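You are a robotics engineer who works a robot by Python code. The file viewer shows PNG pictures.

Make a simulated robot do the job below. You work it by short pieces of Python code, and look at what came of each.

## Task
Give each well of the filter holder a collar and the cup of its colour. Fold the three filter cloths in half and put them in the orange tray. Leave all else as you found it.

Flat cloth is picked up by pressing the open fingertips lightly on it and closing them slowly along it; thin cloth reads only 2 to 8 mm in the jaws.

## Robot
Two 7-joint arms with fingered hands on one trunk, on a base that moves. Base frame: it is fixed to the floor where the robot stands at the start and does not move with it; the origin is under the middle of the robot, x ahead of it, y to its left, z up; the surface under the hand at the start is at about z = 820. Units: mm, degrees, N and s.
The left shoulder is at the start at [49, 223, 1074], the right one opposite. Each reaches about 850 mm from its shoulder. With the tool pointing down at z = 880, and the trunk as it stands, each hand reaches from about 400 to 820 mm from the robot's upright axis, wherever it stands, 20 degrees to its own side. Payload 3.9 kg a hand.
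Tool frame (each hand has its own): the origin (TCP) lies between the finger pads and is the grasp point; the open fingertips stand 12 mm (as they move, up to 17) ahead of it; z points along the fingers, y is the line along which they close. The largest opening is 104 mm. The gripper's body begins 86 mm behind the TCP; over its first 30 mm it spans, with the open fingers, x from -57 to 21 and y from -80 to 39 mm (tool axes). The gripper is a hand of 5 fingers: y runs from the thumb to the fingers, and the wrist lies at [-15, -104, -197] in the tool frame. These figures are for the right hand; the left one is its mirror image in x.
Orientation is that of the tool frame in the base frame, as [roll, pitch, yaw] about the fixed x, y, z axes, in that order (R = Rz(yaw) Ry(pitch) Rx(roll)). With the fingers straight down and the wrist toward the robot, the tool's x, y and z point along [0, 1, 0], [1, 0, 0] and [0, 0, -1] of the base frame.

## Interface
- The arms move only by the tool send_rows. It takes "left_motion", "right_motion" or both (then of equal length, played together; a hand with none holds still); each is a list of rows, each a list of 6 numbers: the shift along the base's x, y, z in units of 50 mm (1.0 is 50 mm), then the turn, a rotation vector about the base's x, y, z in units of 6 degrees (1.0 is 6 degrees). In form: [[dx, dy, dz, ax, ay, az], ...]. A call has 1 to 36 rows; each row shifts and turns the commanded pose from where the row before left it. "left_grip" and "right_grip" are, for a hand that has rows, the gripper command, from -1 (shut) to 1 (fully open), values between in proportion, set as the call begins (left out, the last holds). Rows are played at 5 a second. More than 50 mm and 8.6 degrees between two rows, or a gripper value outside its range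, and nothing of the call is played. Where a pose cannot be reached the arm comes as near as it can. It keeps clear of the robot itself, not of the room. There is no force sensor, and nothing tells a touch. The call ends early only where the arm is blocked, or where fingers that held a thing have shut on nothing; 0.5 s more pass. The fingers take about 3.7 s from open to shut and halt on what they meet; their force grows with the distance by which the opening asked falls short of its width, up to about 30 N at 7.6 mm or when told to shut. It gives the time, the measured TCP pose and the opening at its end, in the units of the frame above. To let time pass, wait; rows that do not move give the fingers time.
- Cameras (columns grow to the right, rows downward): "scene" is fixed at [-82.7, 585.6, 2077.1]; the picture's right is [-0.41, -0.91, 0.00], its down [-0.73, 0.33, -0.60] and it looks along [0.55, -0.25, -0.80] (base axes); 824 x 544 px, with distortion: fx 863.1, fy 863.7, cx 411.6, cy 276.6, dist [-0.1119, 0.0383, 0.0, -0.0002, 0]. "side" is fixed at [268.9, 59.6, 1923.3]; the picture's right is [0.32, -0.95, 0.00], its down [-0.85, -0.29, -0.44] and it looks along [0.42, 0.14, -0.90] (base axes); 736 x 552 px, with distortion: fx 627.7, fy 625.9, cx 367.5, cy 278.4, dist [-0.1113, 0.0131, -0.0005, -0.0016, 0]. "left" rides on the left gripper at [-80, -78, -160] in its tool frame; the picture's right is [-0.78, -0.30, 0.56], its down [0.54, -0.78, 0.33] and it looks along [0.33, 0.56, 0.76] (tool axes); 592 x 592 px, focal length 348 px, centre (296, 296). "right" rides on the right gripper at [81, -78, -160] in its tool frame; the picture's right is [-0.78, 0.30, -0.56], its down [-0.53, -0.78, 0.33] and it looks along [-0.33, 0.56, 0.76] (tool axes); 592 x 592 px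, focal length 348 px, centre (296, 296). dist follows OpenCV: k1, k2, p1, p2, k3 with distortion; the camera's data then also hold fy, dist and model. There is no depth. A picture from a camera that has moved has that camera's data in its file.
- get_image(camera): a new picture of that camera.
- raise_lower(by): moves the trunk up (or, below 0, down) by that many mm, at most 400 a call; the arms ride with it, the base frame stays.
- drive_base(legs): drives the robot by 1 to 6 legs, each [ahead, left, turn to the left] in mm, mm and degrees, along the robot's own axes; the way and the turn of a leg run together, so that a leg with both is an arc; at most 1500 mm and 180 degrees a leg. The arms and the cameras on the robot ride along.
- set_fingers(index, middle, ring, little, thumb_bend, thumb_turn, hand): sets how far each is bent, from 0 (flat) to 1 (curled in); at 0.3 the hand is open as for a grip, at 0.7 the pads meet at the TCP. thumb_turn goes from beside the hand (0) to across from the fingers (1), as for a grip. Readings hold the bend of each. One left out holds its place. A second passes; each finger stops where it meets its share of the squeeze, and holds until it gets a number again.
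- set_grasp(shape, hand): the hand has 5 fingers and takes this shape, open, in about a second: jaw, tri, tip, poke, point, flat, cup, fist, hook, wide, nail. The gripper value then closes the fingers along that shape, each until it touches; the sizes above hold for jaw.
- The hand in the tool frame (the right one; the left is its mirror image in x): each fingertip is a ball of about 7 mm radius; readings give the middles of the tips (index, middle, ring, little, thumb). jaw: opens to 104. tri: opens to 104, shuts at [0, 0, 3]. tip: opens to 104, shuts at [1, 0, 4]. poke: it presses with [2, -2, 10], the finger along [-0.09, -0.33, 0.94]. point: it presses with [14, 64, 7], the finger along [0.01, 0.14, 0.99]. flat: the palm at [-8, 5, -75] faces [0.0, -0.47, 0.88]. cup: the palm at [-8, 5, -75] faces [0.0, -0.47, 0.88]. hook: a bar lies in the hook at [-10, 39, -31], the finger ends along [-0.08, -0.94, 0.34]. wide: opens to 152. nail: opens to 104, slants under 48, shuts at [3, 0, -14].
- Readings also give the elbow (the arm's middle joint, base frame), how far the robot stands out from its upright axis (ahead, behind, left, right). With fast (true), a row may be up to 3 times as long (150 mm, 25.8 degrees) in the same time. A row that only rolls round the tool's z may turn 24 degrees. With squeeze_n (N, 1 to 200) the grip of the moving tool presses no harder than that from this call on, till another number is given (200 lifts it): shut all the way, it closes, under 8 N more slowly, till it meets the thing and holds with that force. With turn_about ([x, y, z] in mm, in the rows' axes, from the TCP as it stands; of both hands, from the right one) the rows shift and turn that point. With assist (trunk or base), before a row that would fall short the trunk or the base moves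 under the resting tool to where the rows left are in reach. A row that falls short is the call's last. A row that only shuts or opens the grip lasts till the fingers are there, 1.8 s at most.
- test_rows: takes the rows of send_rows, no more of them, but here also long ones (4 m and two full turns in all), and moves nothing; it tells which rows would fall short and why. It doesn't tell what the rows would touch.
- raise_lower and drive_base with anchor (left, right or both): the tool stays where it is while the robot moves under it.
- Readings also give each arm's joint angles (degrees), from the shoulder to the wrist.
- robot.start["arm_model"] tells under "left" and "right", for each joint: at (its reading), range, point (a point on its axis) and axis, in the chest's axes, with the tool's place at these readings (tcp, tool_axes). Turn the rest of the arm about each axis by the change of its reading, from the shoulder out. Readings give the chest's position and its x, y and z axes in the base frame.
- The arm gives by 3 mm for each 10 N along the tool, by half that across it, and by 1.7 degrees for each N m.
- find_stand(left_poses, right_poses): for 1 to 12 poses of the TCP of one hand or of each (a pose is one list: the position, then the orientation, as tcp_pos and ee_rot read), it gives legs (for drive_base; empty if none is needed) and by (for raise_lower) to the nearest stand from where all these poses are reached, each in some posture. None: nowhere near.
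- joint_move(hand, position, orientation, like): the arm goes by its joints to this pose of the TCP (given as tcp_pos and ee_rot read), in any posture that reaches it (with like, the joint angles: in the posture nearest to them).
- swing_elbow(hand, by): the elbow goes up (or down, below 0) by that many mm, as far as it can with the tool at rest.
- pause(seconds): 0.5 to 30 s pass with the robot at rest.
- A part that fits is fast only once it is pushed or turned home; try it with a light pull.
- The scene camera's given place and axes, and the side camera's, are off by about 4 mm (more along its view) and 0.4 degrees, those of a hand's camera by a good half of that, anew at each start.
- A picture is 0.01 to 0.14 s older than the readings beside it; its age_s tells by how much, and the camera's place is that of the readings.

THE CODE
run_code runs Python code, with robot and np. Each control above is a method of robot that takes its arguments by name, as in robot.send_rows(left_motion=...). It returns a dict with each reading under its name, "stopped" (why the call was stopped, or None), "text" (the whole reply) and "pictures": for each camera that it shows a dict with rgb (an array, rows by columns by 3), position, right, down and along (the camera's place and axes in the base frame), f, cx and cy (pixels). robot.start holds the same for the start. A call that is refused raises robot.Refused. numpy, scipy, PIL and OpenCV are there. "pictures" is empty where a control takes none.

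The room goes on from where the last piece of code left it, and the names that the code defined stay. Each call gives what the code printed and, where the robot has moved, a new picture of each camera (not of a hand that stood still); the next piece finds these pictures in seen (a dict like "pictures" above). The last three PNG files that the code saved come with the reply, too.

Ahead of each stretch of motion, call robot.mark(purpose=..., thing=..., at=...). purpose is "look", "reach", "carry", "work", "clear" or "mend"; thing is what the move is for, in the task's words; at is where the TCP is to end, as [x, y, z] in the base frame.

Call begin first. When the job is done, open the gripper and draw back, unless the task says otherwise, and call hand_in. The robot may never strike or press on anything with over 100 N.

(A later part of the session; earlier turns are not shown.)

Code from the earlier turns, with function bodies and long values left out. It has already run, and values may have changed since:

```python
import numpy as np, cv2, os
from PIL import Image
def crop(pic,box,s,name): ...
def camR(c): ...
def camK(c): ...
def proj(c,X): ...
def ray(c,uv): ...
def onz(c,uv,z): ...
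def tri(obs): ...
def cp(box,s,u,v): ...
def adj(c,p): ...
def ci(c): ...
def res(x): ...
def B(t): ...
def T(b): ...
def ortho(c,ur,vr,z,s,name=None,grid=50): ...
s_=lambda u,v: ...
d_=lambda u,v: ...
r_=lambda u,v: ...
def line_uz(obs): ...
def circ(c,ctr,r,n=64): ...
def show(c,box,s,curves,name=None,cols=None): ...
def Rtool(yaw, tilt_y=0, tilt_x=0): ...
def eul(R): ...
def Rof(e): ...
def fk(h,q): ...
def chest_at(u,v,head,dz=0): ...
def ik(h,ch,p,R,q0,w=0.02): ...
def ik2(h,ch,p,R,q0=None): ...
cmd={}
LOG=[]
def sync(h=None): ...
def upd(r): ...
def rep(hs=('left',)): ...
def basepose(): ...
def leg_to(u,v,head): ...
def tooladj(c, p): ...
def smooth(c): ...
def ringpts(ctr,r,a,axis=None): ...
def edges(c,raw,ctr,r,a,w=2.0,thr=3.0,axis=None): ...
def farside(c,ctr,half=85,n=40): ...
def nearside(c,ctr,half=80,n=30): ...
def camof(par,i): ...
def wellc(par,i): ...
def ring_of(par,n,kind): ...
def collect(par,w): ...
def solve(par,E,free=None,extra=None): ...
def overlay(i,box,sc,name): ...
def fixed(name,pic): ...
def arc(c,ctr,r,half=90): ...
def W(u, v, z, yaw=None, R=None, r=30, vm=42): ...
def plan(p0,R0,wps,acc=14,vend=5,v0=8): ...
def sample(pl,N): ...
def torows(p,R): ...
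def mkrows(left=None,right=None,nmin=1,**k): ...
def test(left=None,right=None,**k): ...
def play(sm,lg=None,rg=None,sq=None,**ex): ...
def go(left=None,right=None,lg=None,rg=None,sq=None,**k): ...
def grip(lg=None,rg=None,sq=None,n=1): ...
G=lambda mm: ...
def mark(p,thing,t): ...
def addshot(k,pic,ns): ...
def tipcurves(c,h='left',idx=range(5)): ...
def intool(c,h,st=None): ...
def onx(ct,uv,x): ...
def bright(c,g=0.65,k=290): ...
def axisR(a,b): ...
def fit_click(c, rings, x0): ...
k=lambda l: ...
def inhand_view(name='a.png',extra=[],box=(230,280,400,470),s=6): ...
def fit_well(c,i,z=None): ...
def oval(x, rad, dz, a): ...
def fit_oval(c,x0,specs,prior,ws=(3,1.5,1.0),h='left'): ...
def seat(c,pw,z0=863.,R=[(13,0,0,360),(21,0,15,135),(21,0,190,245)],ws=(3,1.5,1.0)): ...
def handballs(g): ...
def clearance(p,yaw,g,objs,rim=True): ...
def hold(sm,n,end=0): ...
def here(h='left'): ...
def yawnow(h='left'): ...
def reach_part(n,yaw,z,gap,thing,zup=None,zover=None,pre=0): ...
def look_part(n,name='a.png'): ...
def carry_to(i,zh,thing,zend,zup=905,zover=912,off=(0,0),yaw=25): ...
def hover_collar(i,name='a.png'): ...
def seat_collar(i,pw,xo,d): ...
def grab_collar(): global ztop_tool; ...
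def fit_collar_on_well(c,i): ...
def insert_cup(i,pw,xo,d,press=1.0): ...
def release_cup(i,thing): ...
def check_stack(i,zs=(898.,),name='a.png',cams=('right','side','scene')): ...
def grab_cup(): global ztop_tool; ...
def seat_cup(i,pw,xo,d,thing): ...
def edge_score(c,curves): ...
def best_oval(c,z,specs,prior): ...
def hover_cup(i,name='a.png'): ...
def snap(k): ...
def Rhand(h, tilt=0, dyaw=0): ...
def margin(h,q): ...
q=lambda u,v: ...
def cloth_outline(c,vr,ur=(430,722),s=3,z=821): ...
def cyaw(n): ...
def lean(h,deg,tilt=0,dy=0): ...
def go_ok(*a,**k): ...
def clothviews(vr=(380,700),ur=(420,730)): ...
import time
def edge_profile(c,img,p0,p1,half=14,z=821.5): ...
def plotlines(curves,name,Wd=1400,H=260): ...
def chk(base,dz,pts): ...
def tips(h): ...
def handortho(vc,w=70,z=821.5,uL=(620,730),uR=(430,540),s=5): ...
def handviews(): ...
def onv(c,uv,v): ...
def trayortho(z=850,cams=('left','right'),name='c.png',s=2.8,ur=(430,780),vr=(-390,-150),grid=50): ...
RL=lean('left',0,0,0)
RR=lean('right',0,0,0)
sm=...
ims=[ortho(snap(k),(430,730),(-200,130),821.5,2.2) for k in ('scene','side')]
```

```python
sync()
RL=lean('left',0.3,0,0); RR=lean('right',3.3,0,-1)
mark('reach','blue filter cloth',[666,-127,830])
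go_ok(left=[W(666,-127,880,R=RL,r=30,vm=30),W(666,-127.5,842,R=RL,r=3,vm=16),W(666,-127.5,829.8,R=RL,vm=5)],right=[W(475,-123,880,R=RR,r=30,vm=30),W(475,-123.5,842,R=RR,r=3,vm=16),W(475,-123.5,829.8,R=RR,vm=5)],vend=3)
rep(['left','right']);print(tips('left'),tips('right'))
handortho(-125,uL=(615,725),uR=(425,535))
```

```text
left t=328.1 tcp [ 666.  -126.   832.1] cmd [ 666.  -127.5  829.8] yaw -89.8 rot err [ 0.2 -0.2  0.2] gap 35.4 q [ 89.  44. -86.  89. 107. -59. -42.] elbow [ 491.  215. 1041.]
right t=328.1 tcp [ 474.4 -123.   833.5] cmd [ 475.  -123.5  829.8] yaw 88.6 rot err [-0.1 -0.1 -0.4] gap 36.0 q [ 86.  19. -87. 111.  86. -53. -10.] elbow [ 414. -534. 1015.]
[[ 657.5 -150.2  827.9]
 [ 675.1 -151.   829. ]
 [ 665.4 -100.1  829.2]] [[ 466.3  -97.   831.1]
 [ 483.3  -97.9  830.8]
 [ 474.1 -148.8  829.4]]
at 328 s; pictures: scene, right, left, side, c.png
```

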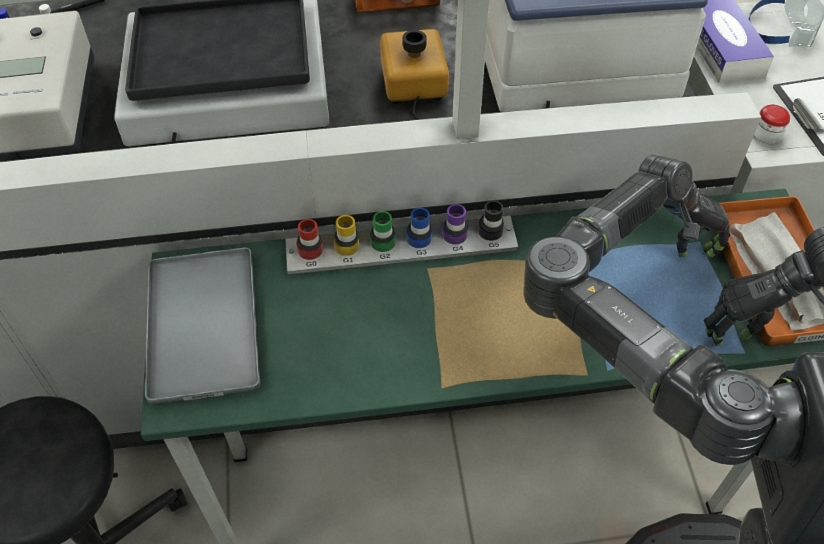

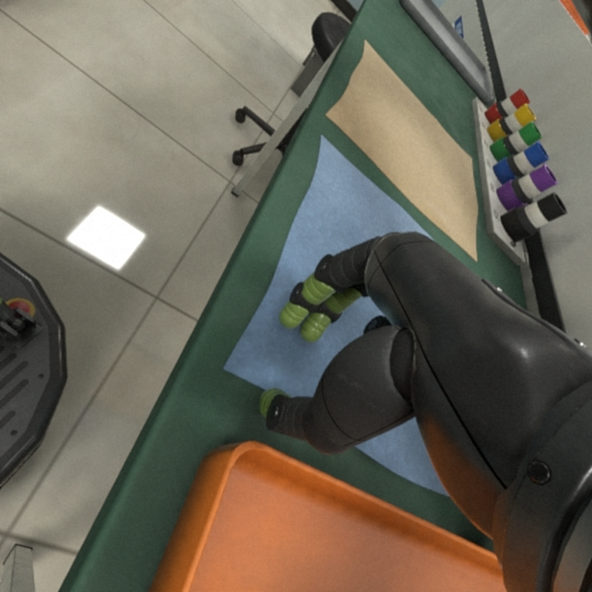

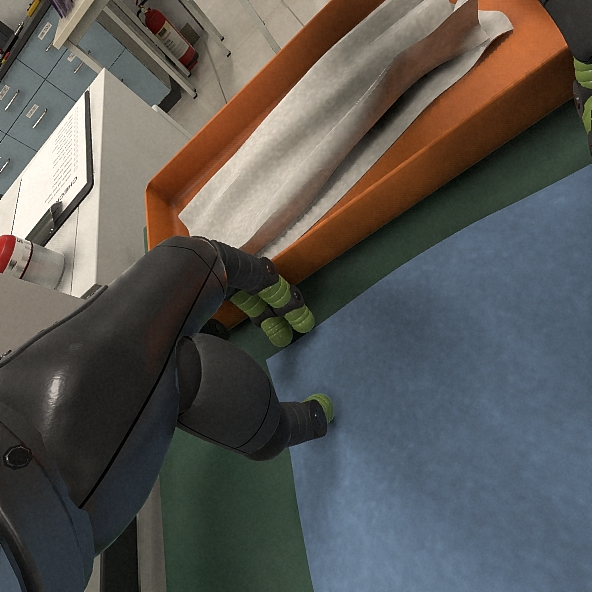

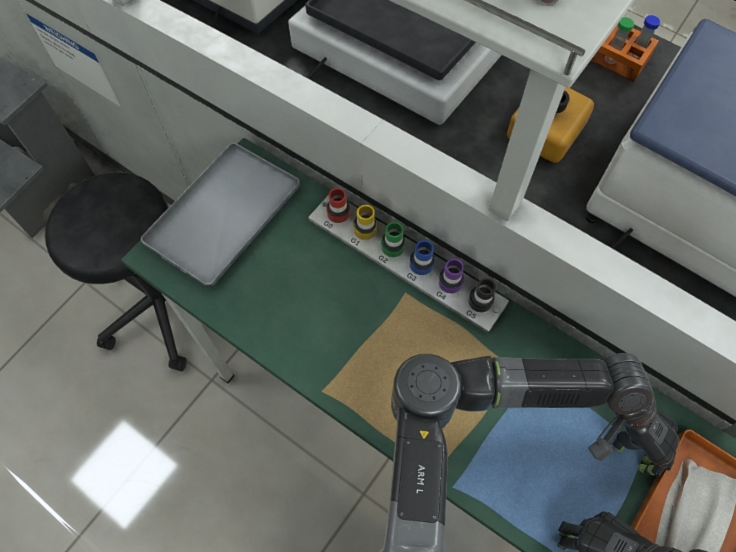

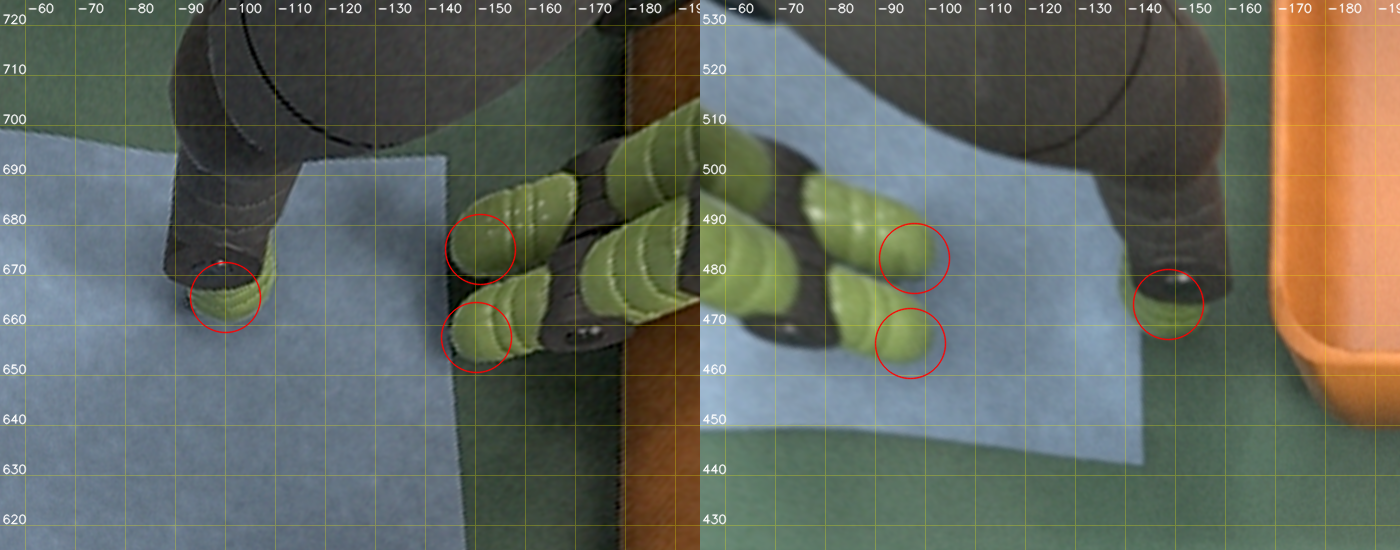

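```python
RL=lean('left',0.6,0,0); RR=lean('right',2.6,0,-1)
go_ok(left=[W(666,-119.5,829.3,R=RL,vm=3)],right=[W(475,-115.5,829.3,R=RR,vm=3)],lg=G(17),rg=G(17),sq=7,nmin=7)
rep(['left','right']);print(tips('left'),tips('right'))
handviews();handortho(-125,uL=(615,725),uR=(425,535))
```

```text
STOPPED: stopped in row 7 (left hand): the held thing left the tool; the commanded pose is now the measured one
time: 330.8
left_tcp_pos: [603.2, -308.1, 832.7]
left_ee_rot: [179.2, -0.1, -16.7]
left_finger_gap: 15.8
left_shape: tri
left_bend: [0.62, 0.63, 0.95, 0.96, 0.64, 1.0]
left_fingertips: [[-9.4, 17.3, 4.4], [9.2, 16.3, 4.0], [25.0, -6.7, -56.1], [35.7, -7.9, -61.8], [-0.5, -16.6, 2.9]]
left_joint angles: [88.8, 45.5, -84.8, 89.4, 108.0, -58.7, -42.6]
left_elbow: [530.0, 70.0, 1040.0]
right_tcp_pos: [420.4, -247.1, 833.8]
right_ee_rot: [177.3, 0.0, 162.1]
right_finger_gap: 17.7
right_shape: tri
right_bend: [0.64, 0.64, 0.95, 0.96, 0.63, 1.0]
right_fingertips: [[7.3, 14.3, 4.3], [-8.1, 14.6, 2.9], [-24.8, -6.8, -55.3], [-36.6, -8.0, -63.0], [-0.7, -18.7, 2.9]]
right_joint angles: [86.7, 17.5, -87.4, 109.8, 86.0, -53.5, -9.9]
right_elbow: [248.0, -624.0, 1016.0]
left joints allow a turn about the tool's z of: [130.0, -200.0]
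right joints allow a turn about the tool's z of: [160.0, -170.0]
trunk travel left (down, up): [-198.0, 194.0]
robot x, y, heading: [67.2, -189.6, -27.6]
stands out: [600.0, 420.0, 510.0, 360.0]
chest position: [78.5, -192.1, 1080.7]
chest axes: [[0.8781, -0.4586, -0.1364], [0.4627, 0.8865, -0.0014], [0.1216, -0.0619, 0.9906]]
stopped in row 7 (left hand): the held thing left the tool; the commanded pose is now the measured one
left t=330.8 tcp [ 666.9 -118.3  832.7] cmd [ 666.9 -118.3  832.7] yaw -89.7 rot err [0. 0. 0.] gap 15.8 q [ 89.  46. -85.  89. 108. -59. -43.] elbow [ 486.  222. 1040.]
right t=330.8 tcp [ 474.3 -113.4  833.8] cmd [ 474.3 -113.4  833.8] yaw 89.1 rot err [0. 0. 0.] gap 17.7 q [ 87.  18. -87. 110.  86. -54. -10.] elbow [ 420. -524. 1016.]
[[ 657.6 -135.7  828.5]
 [ 676.2 -134.6  828.9]
 [ 666.3 -101.7  829.6]] [[ 467.2  -98.8  830.2]
 [ 482.6  -98.8  831.6]
 [ 474.7 -131.9  830. ]]
at 331 s; pictures: scene, right, left, side, a.png, b.png, c.png
```

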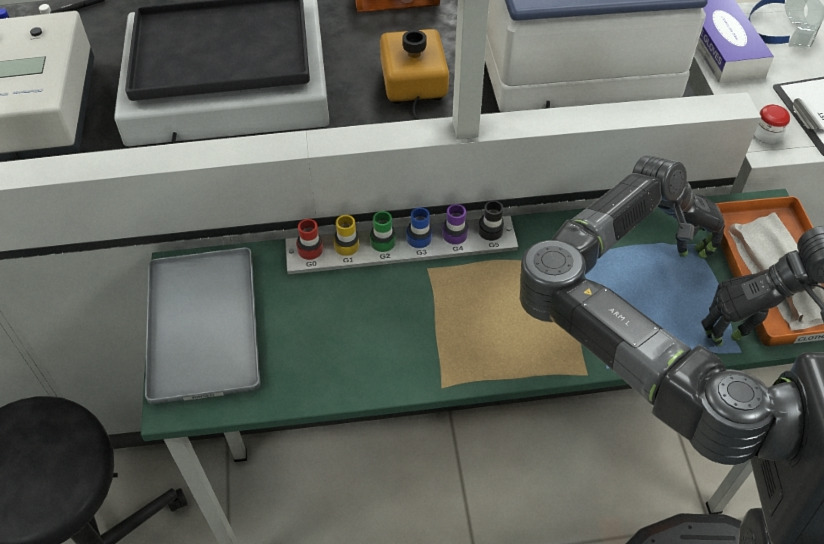

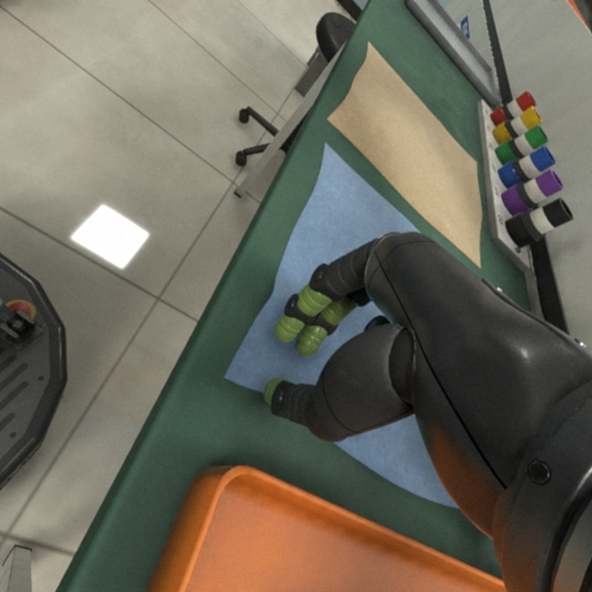

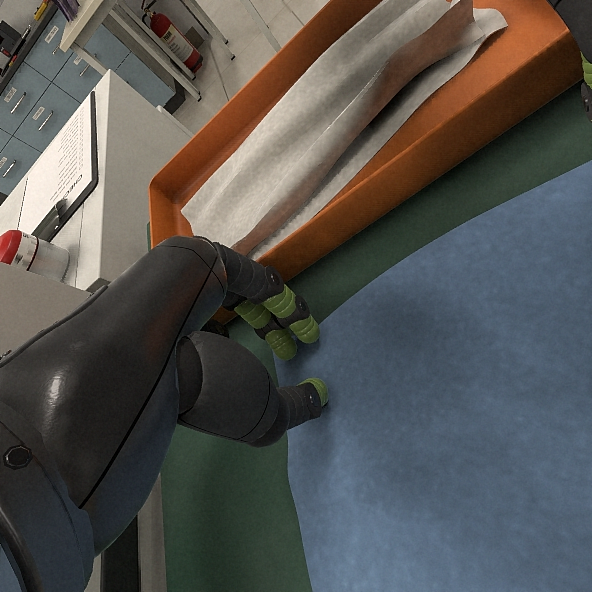

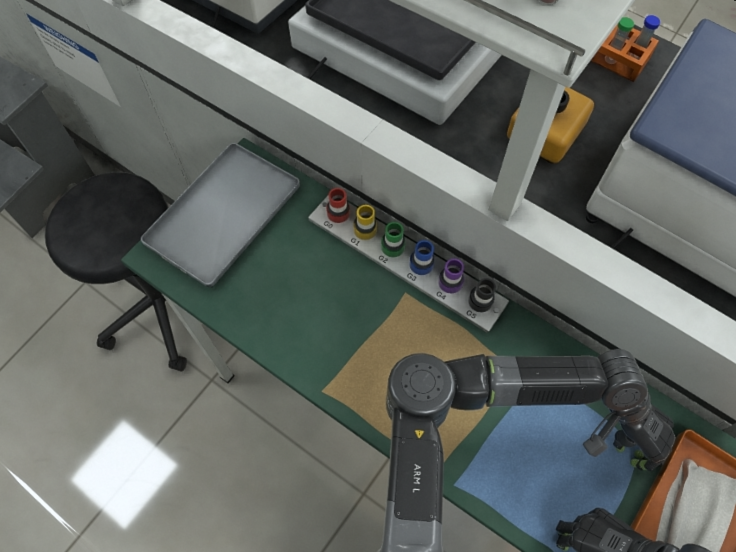

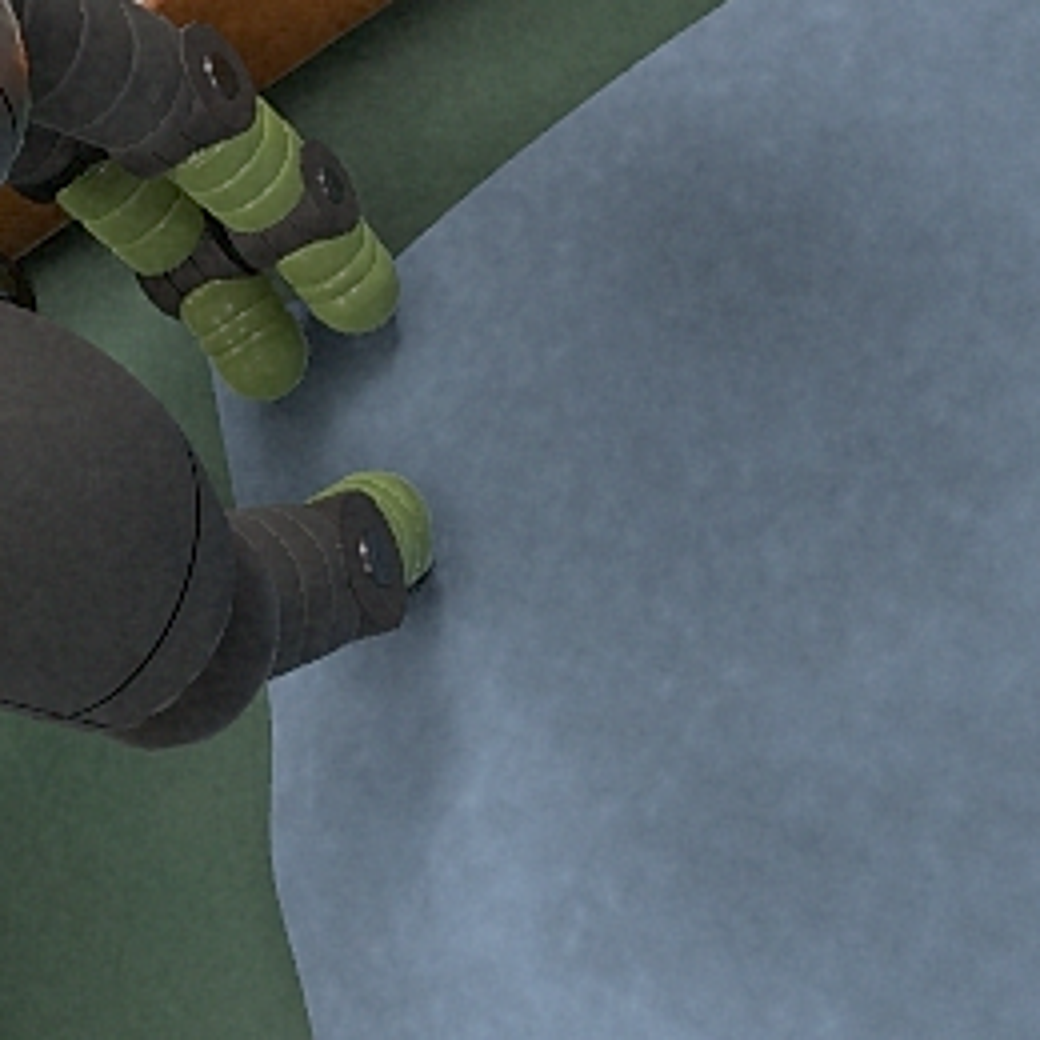

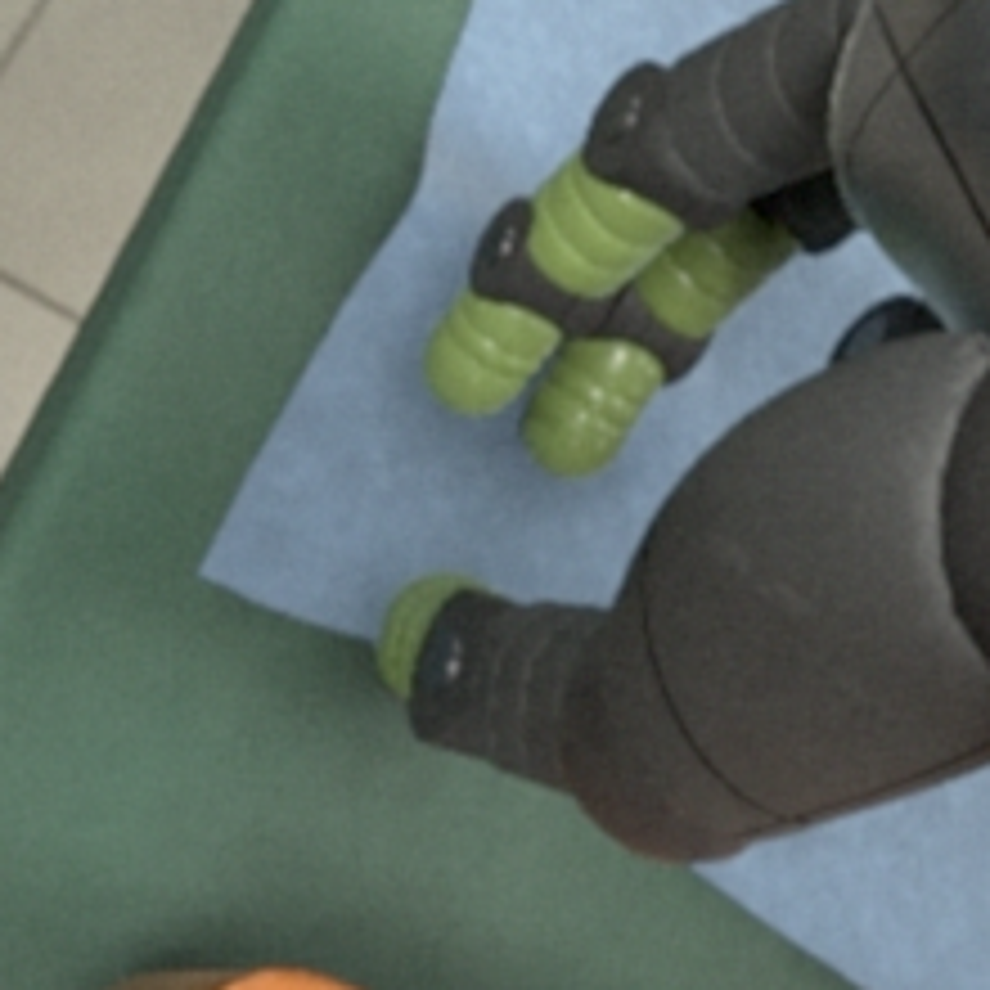

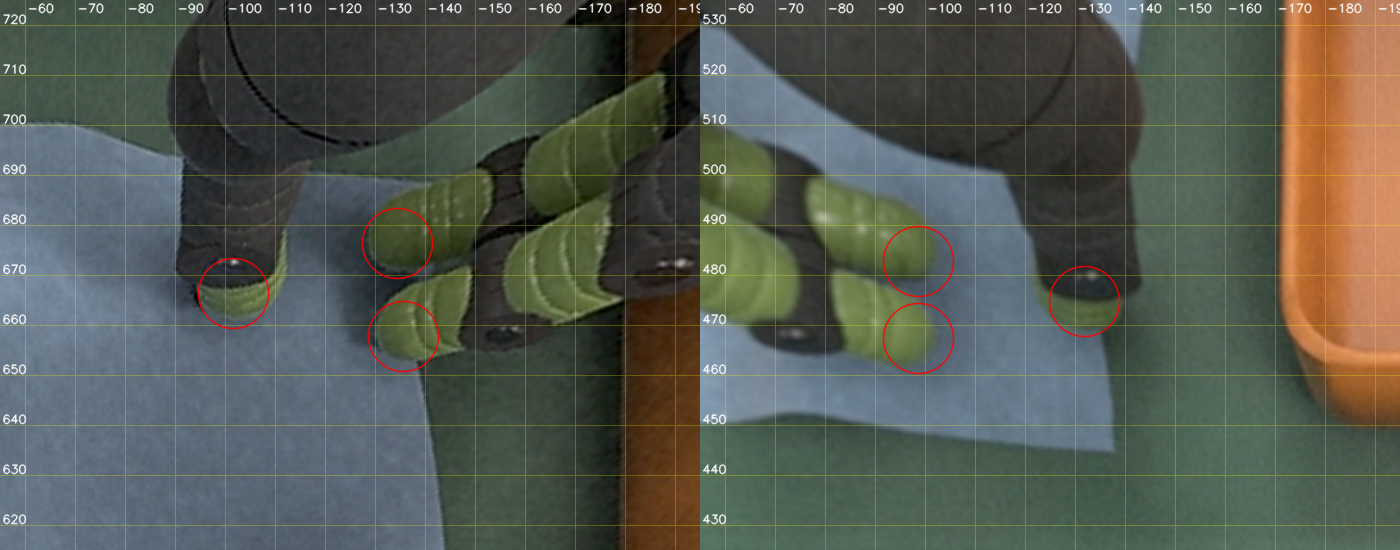

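```python
RL=lean('left',0.6,0,0); RR=lean('right',0.8,0,-1)
go_ok(left=[W(667,-118.3,829.3,R=RL,vm=3)],right=[W(474.3,-114,829.5,R=RR,vm=3)],nmin=2)
rep(['left','right'])
go_ok(left=[W(667,-118.3,829.6,R=RL,vm=3)],right=[W(474.3,-114,829.8,R=RR,vm=3)],lg=-1,rg=-1,sq=7,nmin=9)
rep(['left','right']);print(tips('left'),tips('right'))
handviews();handortho(-125,uL=(615,725),uR=(425,535))
```

```text
left t=332.2 tcp [ 666.7 -120.2  832.2] cmd [ 667.  -118.3  829.3] yaw -90.1 rot err [-0.2 -0.1 -0.1] gap 18.1 q [ 88.  45. -85.  89. 108. -59. -43.] elbow [ 487.  220. 1039.]
right t=332.2 tcp [ 474.5 -114.9  832.9] cmd [ 474.3 -114.   829.5] yaw 89.1 rot err [0.1 0.2 0.1] gap 17.1 q [ 87.  16. -88. 109.  86. -55.  -9.] elbow [ 423. -518. 1020.]
left t=338.9 tcp [ 667.3 -118.5  831.2] cmd [ 667.  -118.3  829.6] yaw -90.1 rot err [ 0.2 -0.3 -0.1] gap 1.9 q [ 88.  45. -85.  89. 108. -59. -43.] elbow [ 487.  220. 1039.]
right t=338.9 tcp [ 474.1 -116.9  833.7] cmd [ 474.3 -114.   829.8] yaw 89.1 rot err [-0.2  0.2  0.1] gap 0.0 q [ 88.  17. -88. 109.  86. -55.  -9.] elbow [ 422. -519. 1021.]
[[ 658.6 -127.6  829.2]
 [ 676.9 -119.5  827.9]
 [ 666.6 -114.2  828.9]] [[ 466.1 -118.7  830.9]
 [ 482.8 -119.8  829.8]
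 [ 474.6 -127.2  829.1]]
at 340 s; pictures: scene, right, left, side, a.png, b.png, c.png
```

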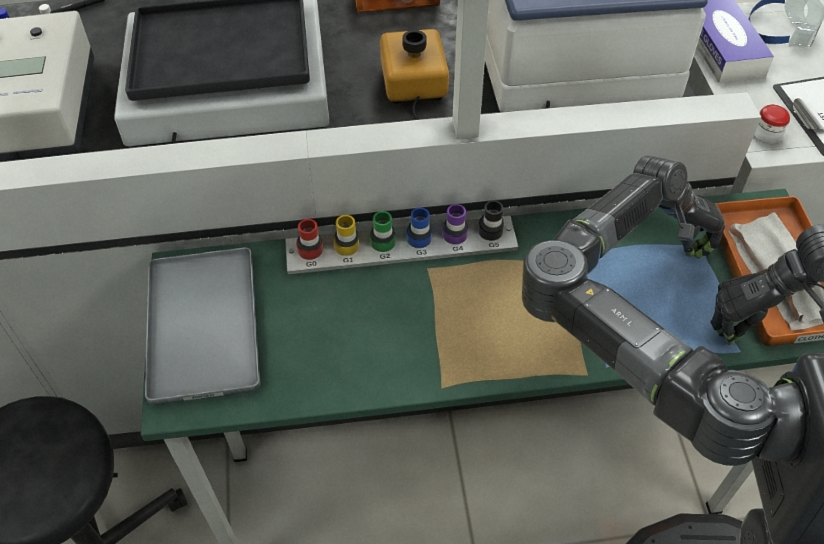

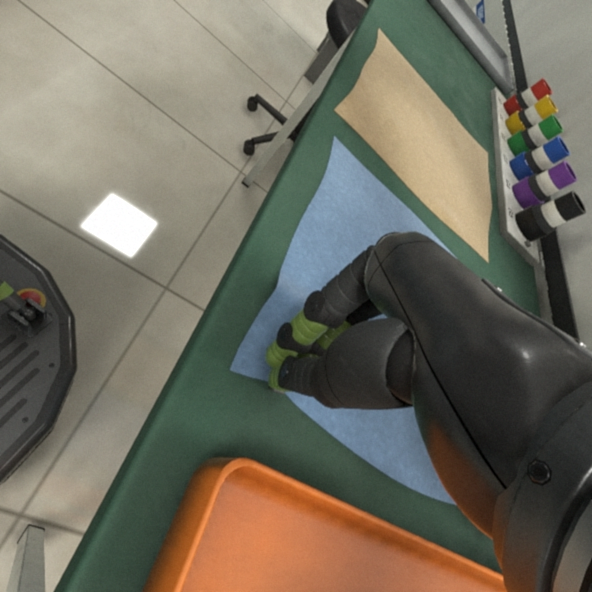

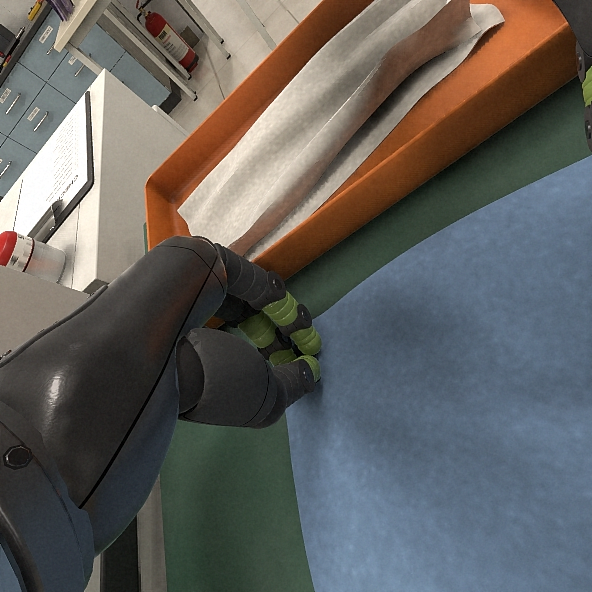

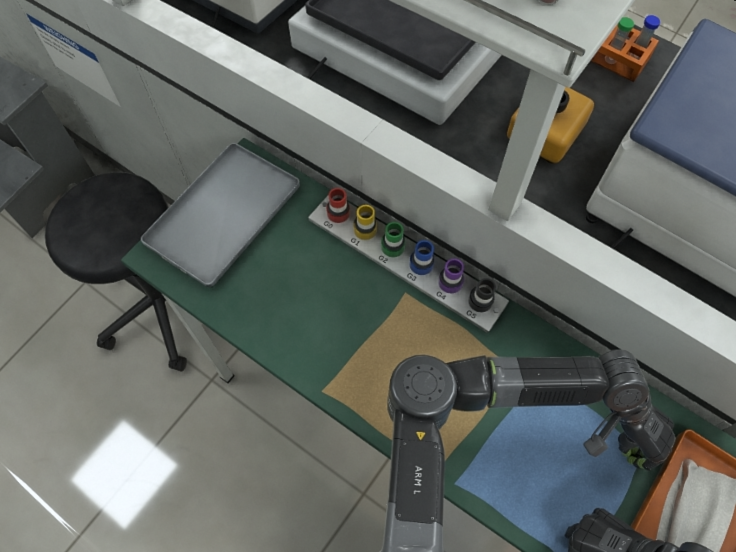

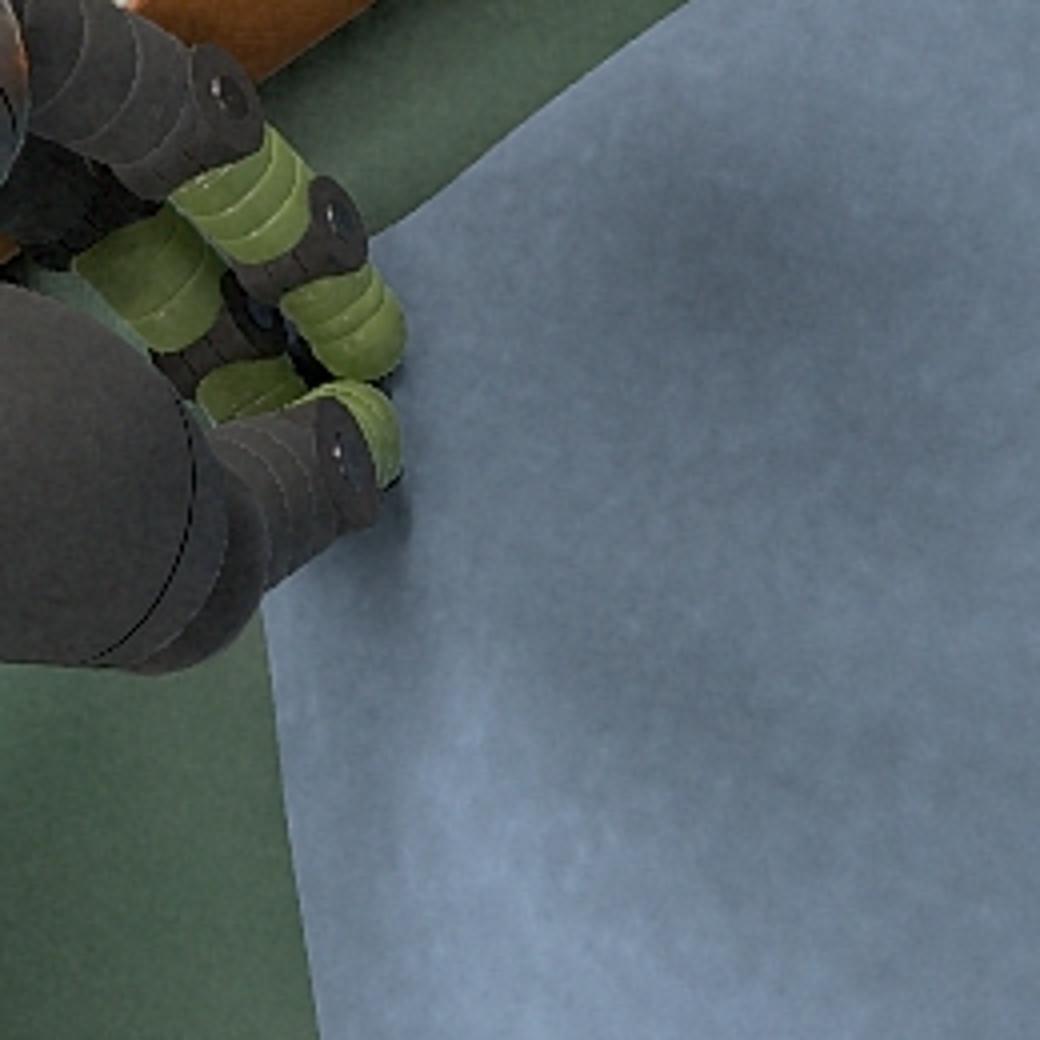

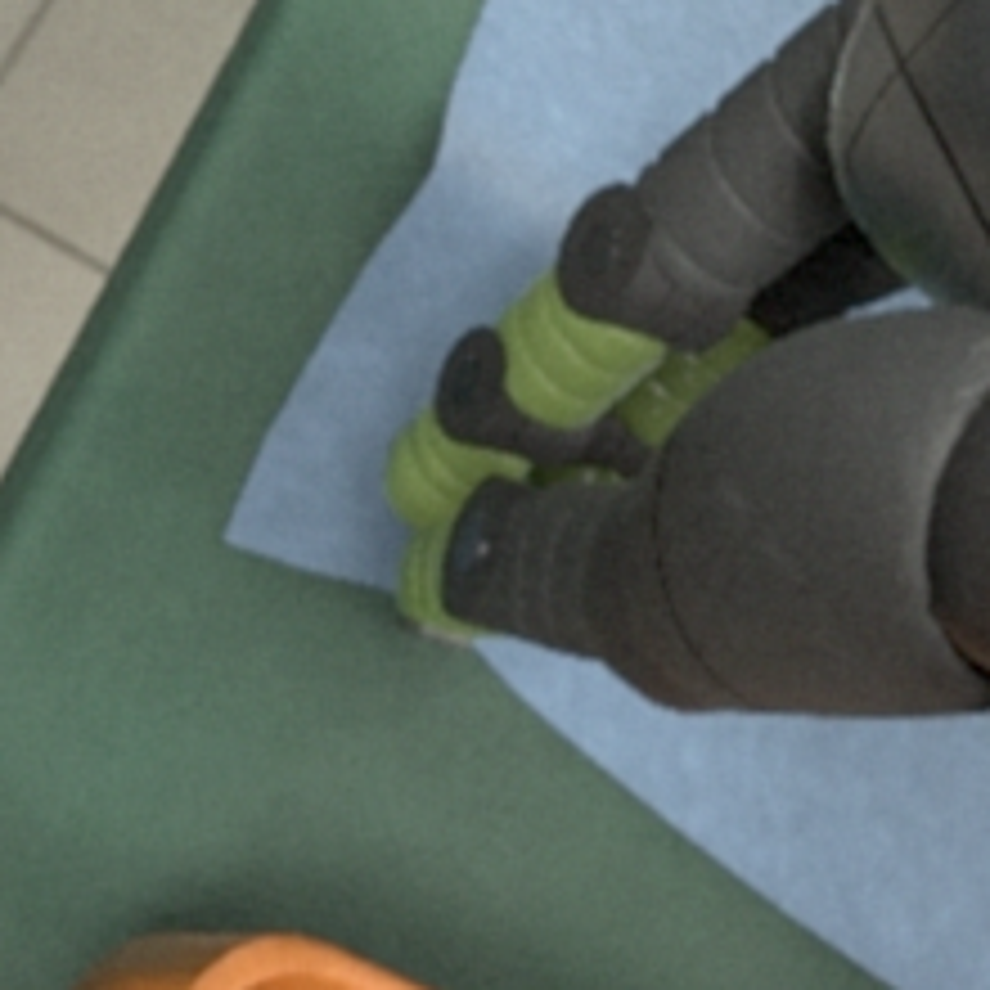

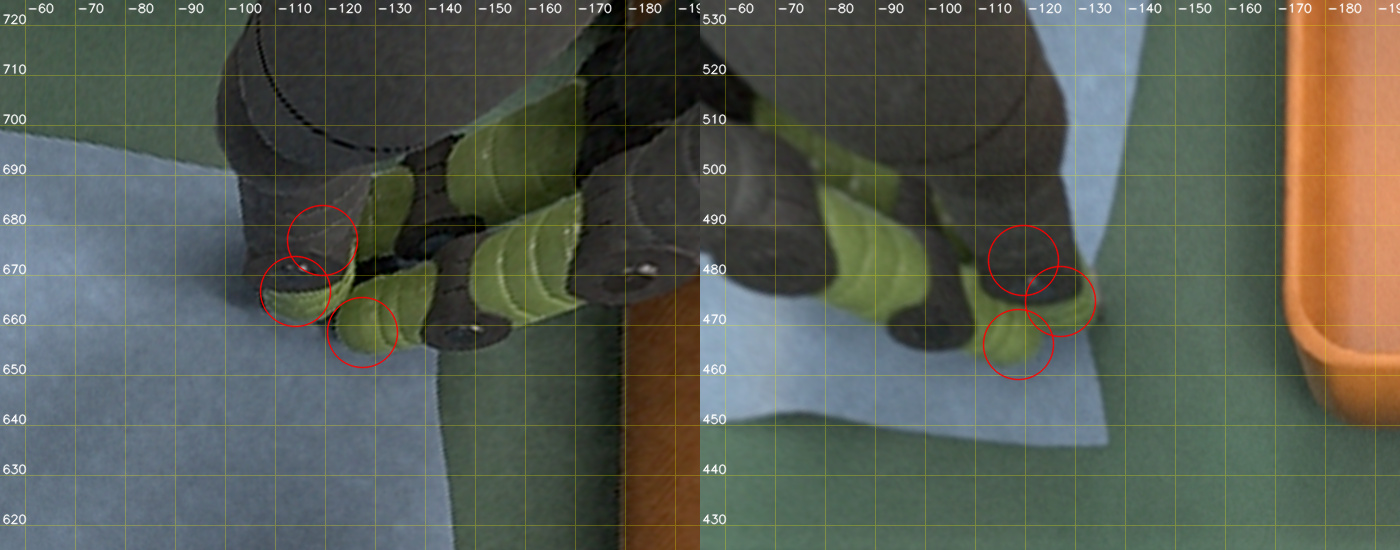

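```python
import inspect
rep(['left','right'])
print(tips('left'),tips('right'))
handviews()
handortho(-118)
```

```text
left t=338.9 tcp [ 667.3 -118.5  831.2] cmd [ 667.  -118.3  829.6] yaw -90.1 rot err [ 0.2 -0.3 -0.1] gap 1.9 q [ 88.  45. -85.  89. 108. -59. -43.] elbow [ 487.  220. 1039.]
right t=338.9 tcp [ 474.1 -116.9  833.7] cmd [ 474.3 -114.   829.8] yaw 89.1 rot err [-0.2  0.2  0.1] gap 0.0 q [ 88.  17. -88. 109.  86. -55.  -9.] elbow [ 422. -519. 1021.]
[[ 658.6 -127.6  829.2]
 [ 676.9 -119.5  827.9]
 [ 666.6 -114.2  828.9]] [[ 466.1 -118.7  830.9]
 [ 482.8 -119.8  829.8]
 [ 474.6 -127.2  829.1]]
at 343 s; pictures: a.png, b.png, c.png
```

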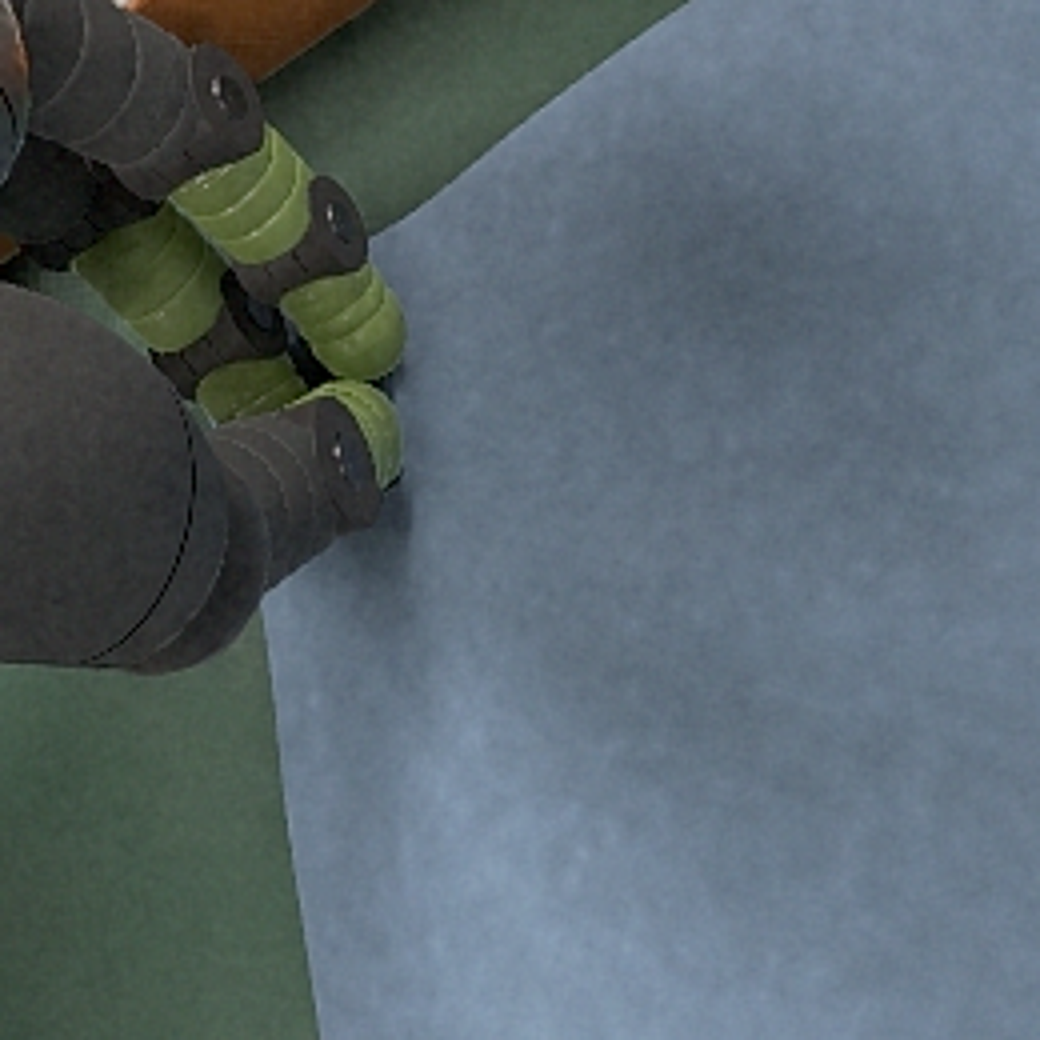

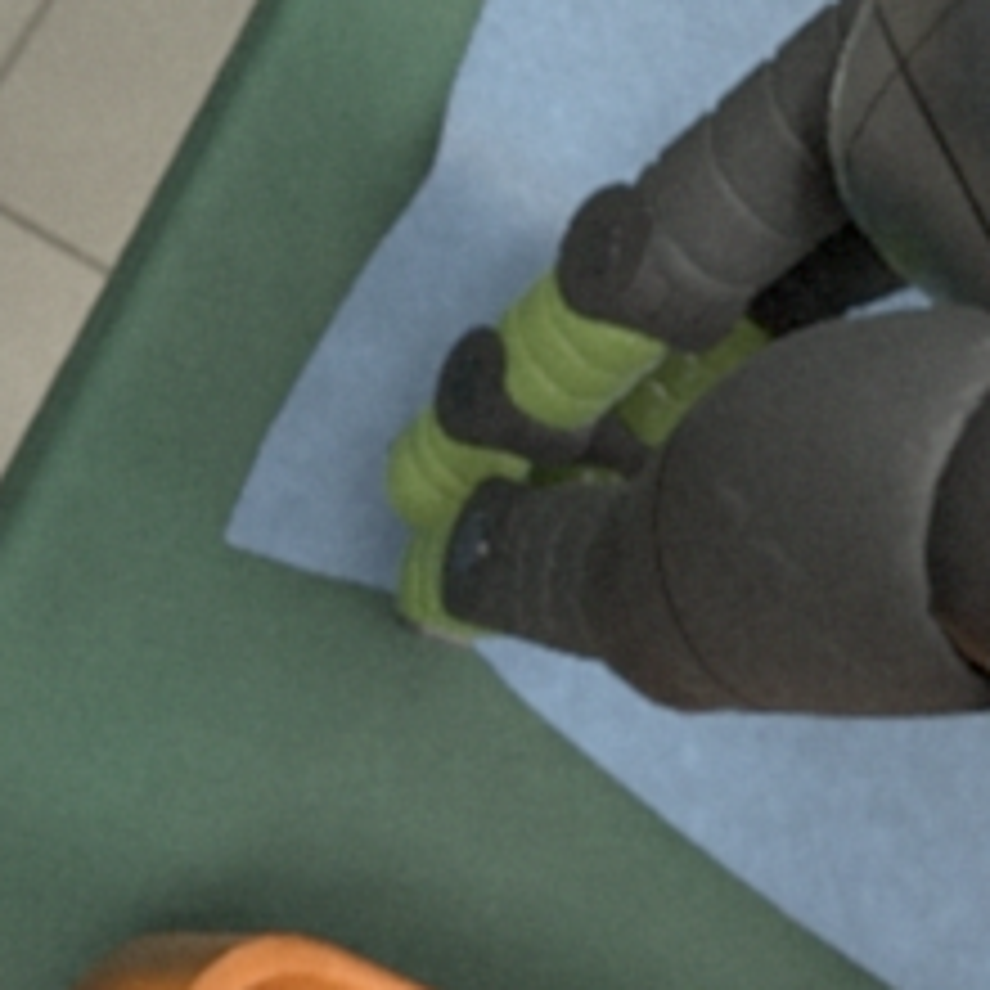

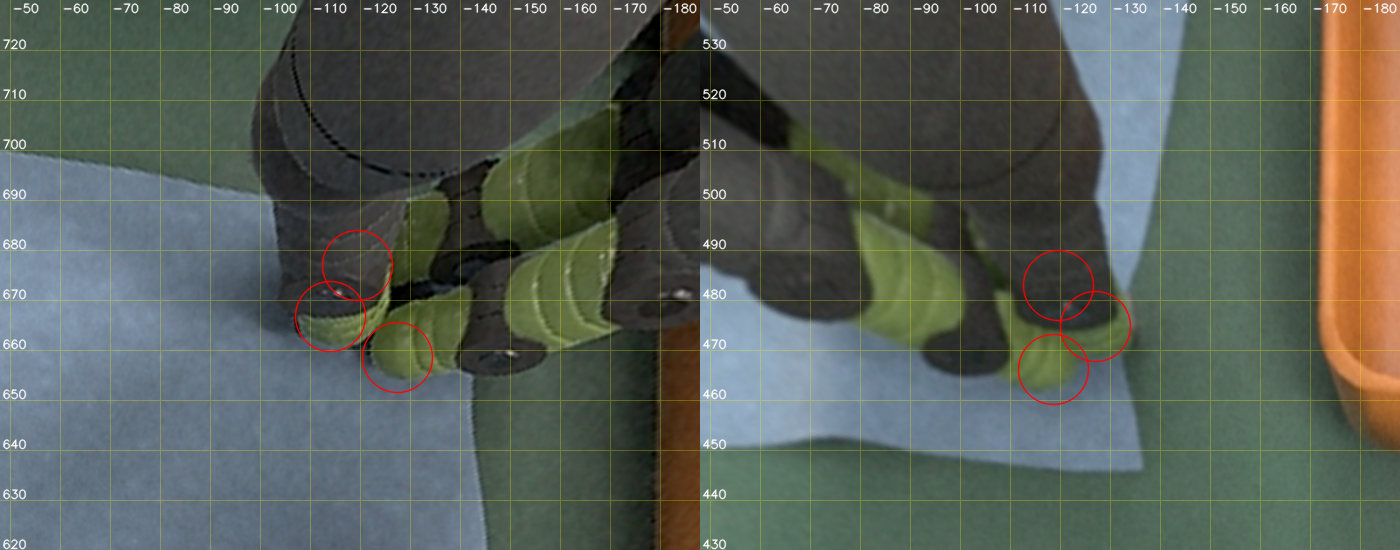

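```python
print(len(LOG), [k for k in LOG[-1].keys()])
def tp(r,h):
    R=Rof(r[h+'_ee_rot']);return T(np.array(r[h+'_tcp_pos'])+np.array(r[h+'_fingertips'])[[0,1,4]]@R.T)
for i,r in enumerate(LOG):
    try:
        a=T(np.array(r['left_tcp_pos']));b=T(np.array(r['right_tcp_pos']))
    except Exception as e: continue
    if a[2]<840 and b[2]<840:
        tl,tr=tp(r,'left'),tp(r,'right')
        print(i,'t%.0f'%r.get('time',r.get('t',0)),'L',a.round(1),'v',tl[:,1].round(0),'z',tl[:,2].round(1),'| R',b.round(1),'v',tr[:,1].round(0),'z',tr[:,2].round(1))
im=np.hstack([ortho(c,(420,730),(-190,150),821,2.2) for c in (snap('scene'),snap('side'))]);Image.fromarray(im).save('c.png')
```

```text
134 ['stopped', 'text', 'time', 'left_tcp_pos', 'left_ee_rot', 'left_finger_gap', 'left_shape', 'left_bend', 'left_fingertips', 'left_joint angles', 'left_elbow', 'right_tcp_pos', 'right_ee_rot', 'right_finger_gap', 'right_shape', 'right_bend', 'right_fingertips', 'right_joint angles', 'right_elbow', "left joints allow a turn about the tool's z of", "right joints allow a turn about the tool's z of", 'trunk travel left (down, up)', 'robot x, y, heading', 'stands out', 'chest position', 'chest axes', 'pictures']
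66 t169 L [667.7 536.2 832. ] v [510. 508. 565.] z [828.  827.9 829. ] | R [485.2 541.3 832.3] v [570. 568. 512.] z [828.4 828.7 829. ]
67 t172 L [668.  535.4 832.8] v [537. 534. 541.] z [829.4 827.9 829.2] | R [485.  540.7 832.7] v [540. 539. 531.] z [829.7 829.8 830.2]
69 t179 L [668.  536.1 831.4] v [482. 477. 596.] z [827.5 827.8 828.8] | R [484.2 543.  831.7] v [602. 601. 483.] z [829.2 828.4 830.1]
70 t181 L [668.  535.8 831.7] v [505. 501. 567.] z [827.8 827.2 829.5] | R [484.1 542.7 832.4] v [576. 579. 509.] z [829.3 828.3 829.4]
71 t182 L [668.1 534.2 833.6] v [495. 496. 571.] z [831.5 831.3 828.3] | R [483.9 542.4 833.8] v [575. 578. 508.] z [831.4 831.1 829.2]
72 t184 L [668.2 536.2 831.8] v [524. 523. 556.] z [830.7 830.4 828.2] | R [484.6 541.7 832.9] v [560. 562. 523.] z [830.4 830.8 830.6]
73 t188 L [668.1 535.4 833.5] v [533. 532. 547.] z [830.1 830.5 832. ] | R [484.7 542.6 831.8] v [586. 585. 490.] z [827.8 828.4 827.7]
75 t190 L [668.9 536.1 835.5] v [535. 535. 549.] z [831.4 832.6 832.4] | R [484.8 542.9 831.7] v [586. 587. 491.] z [827.8 828.1 828.1]
76 t199 L [668.3 536.1 831.1] v [477. 477. 596.] z [828.6 828.3 829.6] | R [484.3 543.1 831.1] v [602. 602. 484.] z [829.5 827.6 828.9]
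77 t201 L [666.1 578.5 832.6] v [520. 519. 637.] z [832.5 832.1 827.8] | R [484.4 543.1 830.8] v [602. 602. 484.] z [829.1 828.8 828.7]
79 t210 L [673.7 606.2 832.2] v [595. 595. 618.] z [828.3 828.5 829.3] | R [484.6 543.1 831.2] v [602. 601. 485.] z [829.6 828.8 829.6]
80 t213 L [668.  647.6 832.2] v [636. 636. 659.] z [828.1 828.6 829.2] | R [484.3 543.1 831.4] v [602. 602. 485.] z [829.8 828.1 829.8]
81 t216 L [668.1 647.5 832.1] v [636. 636. 659.] z [828.5 828.3 829.2] | R [484.4 559.7 834.2] v [619. 621. 502.] z [829.8 828.8 835.3]
83 t220 L [668.3 532.  835.8] v [487. 485. 579.] z [832.1 832.3 832. ] | R [486.9 550.7 835.2] v [597. 596. 504.] z [831.9 831.5 832. ]
84 t220 L [667.8 531.5 832.1] v [486. 485. 579.] z [829.  829.1 827.6] | R [486.5 551.  832.3] v [597. 597. 504.] z [829.3 828.9 828.9]
85 t222 L [667.9 531.3 832.9] v [503. 502. 561.] z [830.1 829.  829.9] | R [486.9 549.7 832.9] v [574. 572. 520.] z [829.6 830.9 829.5]
86 t224 L [668.1 531.6 832.2] v [503. 502. 563.] z [828.5 827.3 829.5] | R [486.7 550.5 833. ] v [574. 573. 520.] z [829.4 828.8 828.6]
87 t226 L [668.2 533.6 832.3] v [521. 520. 546.] z [828.3 829.5 830.8] | R [486.6 551.7 832.2] v [563. 564. 538.] z [828.7 829.8 830.1]
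88 t228 L [668.2 534.3 831.1] v [526. 525. 540.] z [827.9 828.2 831.1] | R [487.8 551.6 832.3] v [558. 554. 550.] z [829.1 831.  833. ]
90 t232 L [667.8 533.7 832.6] v [526. 526. 537.] z [829.9 829.6 831.6] | R [490.2 548.6 832.9] v [570. 568. 528.] z [829.8 828.9 829.7]
91 t236 L [667.9 533.9 832. ] v [492. 489. 576.] z [829.1 828.1 828. ] | R [489.7 548.5 831.5] v [606. 606. 493.] z [828.2 829.5 829. ]
93 t241 L [669.3 622.8 833.1] v [601. 601. 646.] z [830.1 830.6 829.3] | R [485.5 625.9 832.6] v [651. 651. 600.] z [829.  829.  829.3]
94 t243 L [669.4 622.7 830.4] v [613. 612. 630.] z [828.9 828.1 830.4] | R [486.2 626.8 831.4] v [639. 639. 619.] z [827.7 829.2 830. ]
95 t244 L [667.9 613.  833.5] v [593. 594. 632.] z [830.8 831.3 828.9] | R [485.6 628.  831.5] v [638. 636. 623.] z [828.6 828.9 831.8]
96 t246 L [668.2 608.4 832.7] v [582. 583. 636.] z [829.4 829.9 828.9] | R [485.7 628.  831.4] v [638. 636. 623.] z [828.5 828.8 831.7]
97 t249 L [668.2 607.3 831.6] v [595. 594. 618.] z [828.3 829.3 829.3] | R [485.8 628.  831.4] v [638. 636. 622.] z [828.5 828.8 831.7]
98 t251 L [668.3 606.4 831.5] v [599. 601. 611.] z [827.6 828.4 830.2] | R [485.9 628.  831.4] v [638. 636. 623.] z [828.5 828.8 831.7]
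107 t281 L [ 692.6 -227.6  836.7] v [-247. -248. -206.] z [833.8 833.7 832.7] | R [ 507.8 -231.2  837.8] v [-210. -211. -252.] z [833.9 835.3 833.8]
108 t282 L [ 692.  -237.5  834.8] v [-258. -258. -221.] z [832.2 833.6 833.3] | R [ 507.9 -247.   837.5] v [-210. -211. -287.] z [834.6 834.4 833.8]
110 t286 L [ 690.  -231.1  836.9] v [-245. -245. -217.] z [834.4 833.1 834.2] | R [ 506.5 -231.8  836.7] v [-207. -206. -258.] z [832.5 832.6 834.7]
111 t289 L [ 690.9 -260.4  836.7] v [-275. -274. -247.] z [834.1 832.9 833.7] | R [ 506.1 -244.2  836.7] v [-220. -219. -271.] z [832.4 832.5 834.8]
114 t292 L [ 686.7 -233.6  838.1] v [-258. -259. -207.] z [836.1 835.8 834.1] | R [ 507.7 -236.4  836.4] v [-212. -211. -263.] z [832.  832.  834.2]
115 t294 L [ 686.7 -242.8  836.2] v [-252. -254. -232.] z [833.8 835.  834.3] | R [ 508.2 -244.6  835.5] v [-234. -232. -256.] z [831.2 832.4 834.4]
116 t296 L [ 686.5 -243.8  835.7] v [-249. -249. -237.] z [832.4 834.  833.9] | R [ 508.6 -245.   835.8] v [-238. -236. -251.] z [833.4 833.1 834.3]
130 t328 L [ 666.  -126.   832.1] v [-150. -151. -100.] z [827.9 829.  829.2] | R [ 474.4 -123.   833.5] v [ -97.  -98. -149.] z [831.1 830.8 829.4]
131 t331 L [ 666.9 -118.3  832.7] v [-136. -135. -102.] z [828.5 828.9 829.6] | R [ 474.3 -113.4  833.8] v [ -99.  -99. -132.] z [830.2 831.6 830. ]
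132 t332 L [ 666.7 -120.2  832.2] v [-136. -135. -104.] z [827.7 828.  830. ] | R [ 474.5 -114.9  832.9] v [-100. -100. -133.] z [828.8 830.2 829.5]
133 t339 L [ 667.3 -118.5  831.2] v [-128. -120. -114.] z [829.2 827.9 828.9] | R [ 474.1 -116.9  833.7] v [-119. -120. -127.] z [830.9 829.8 829.1]
at 345 s; pictures: c.png
```

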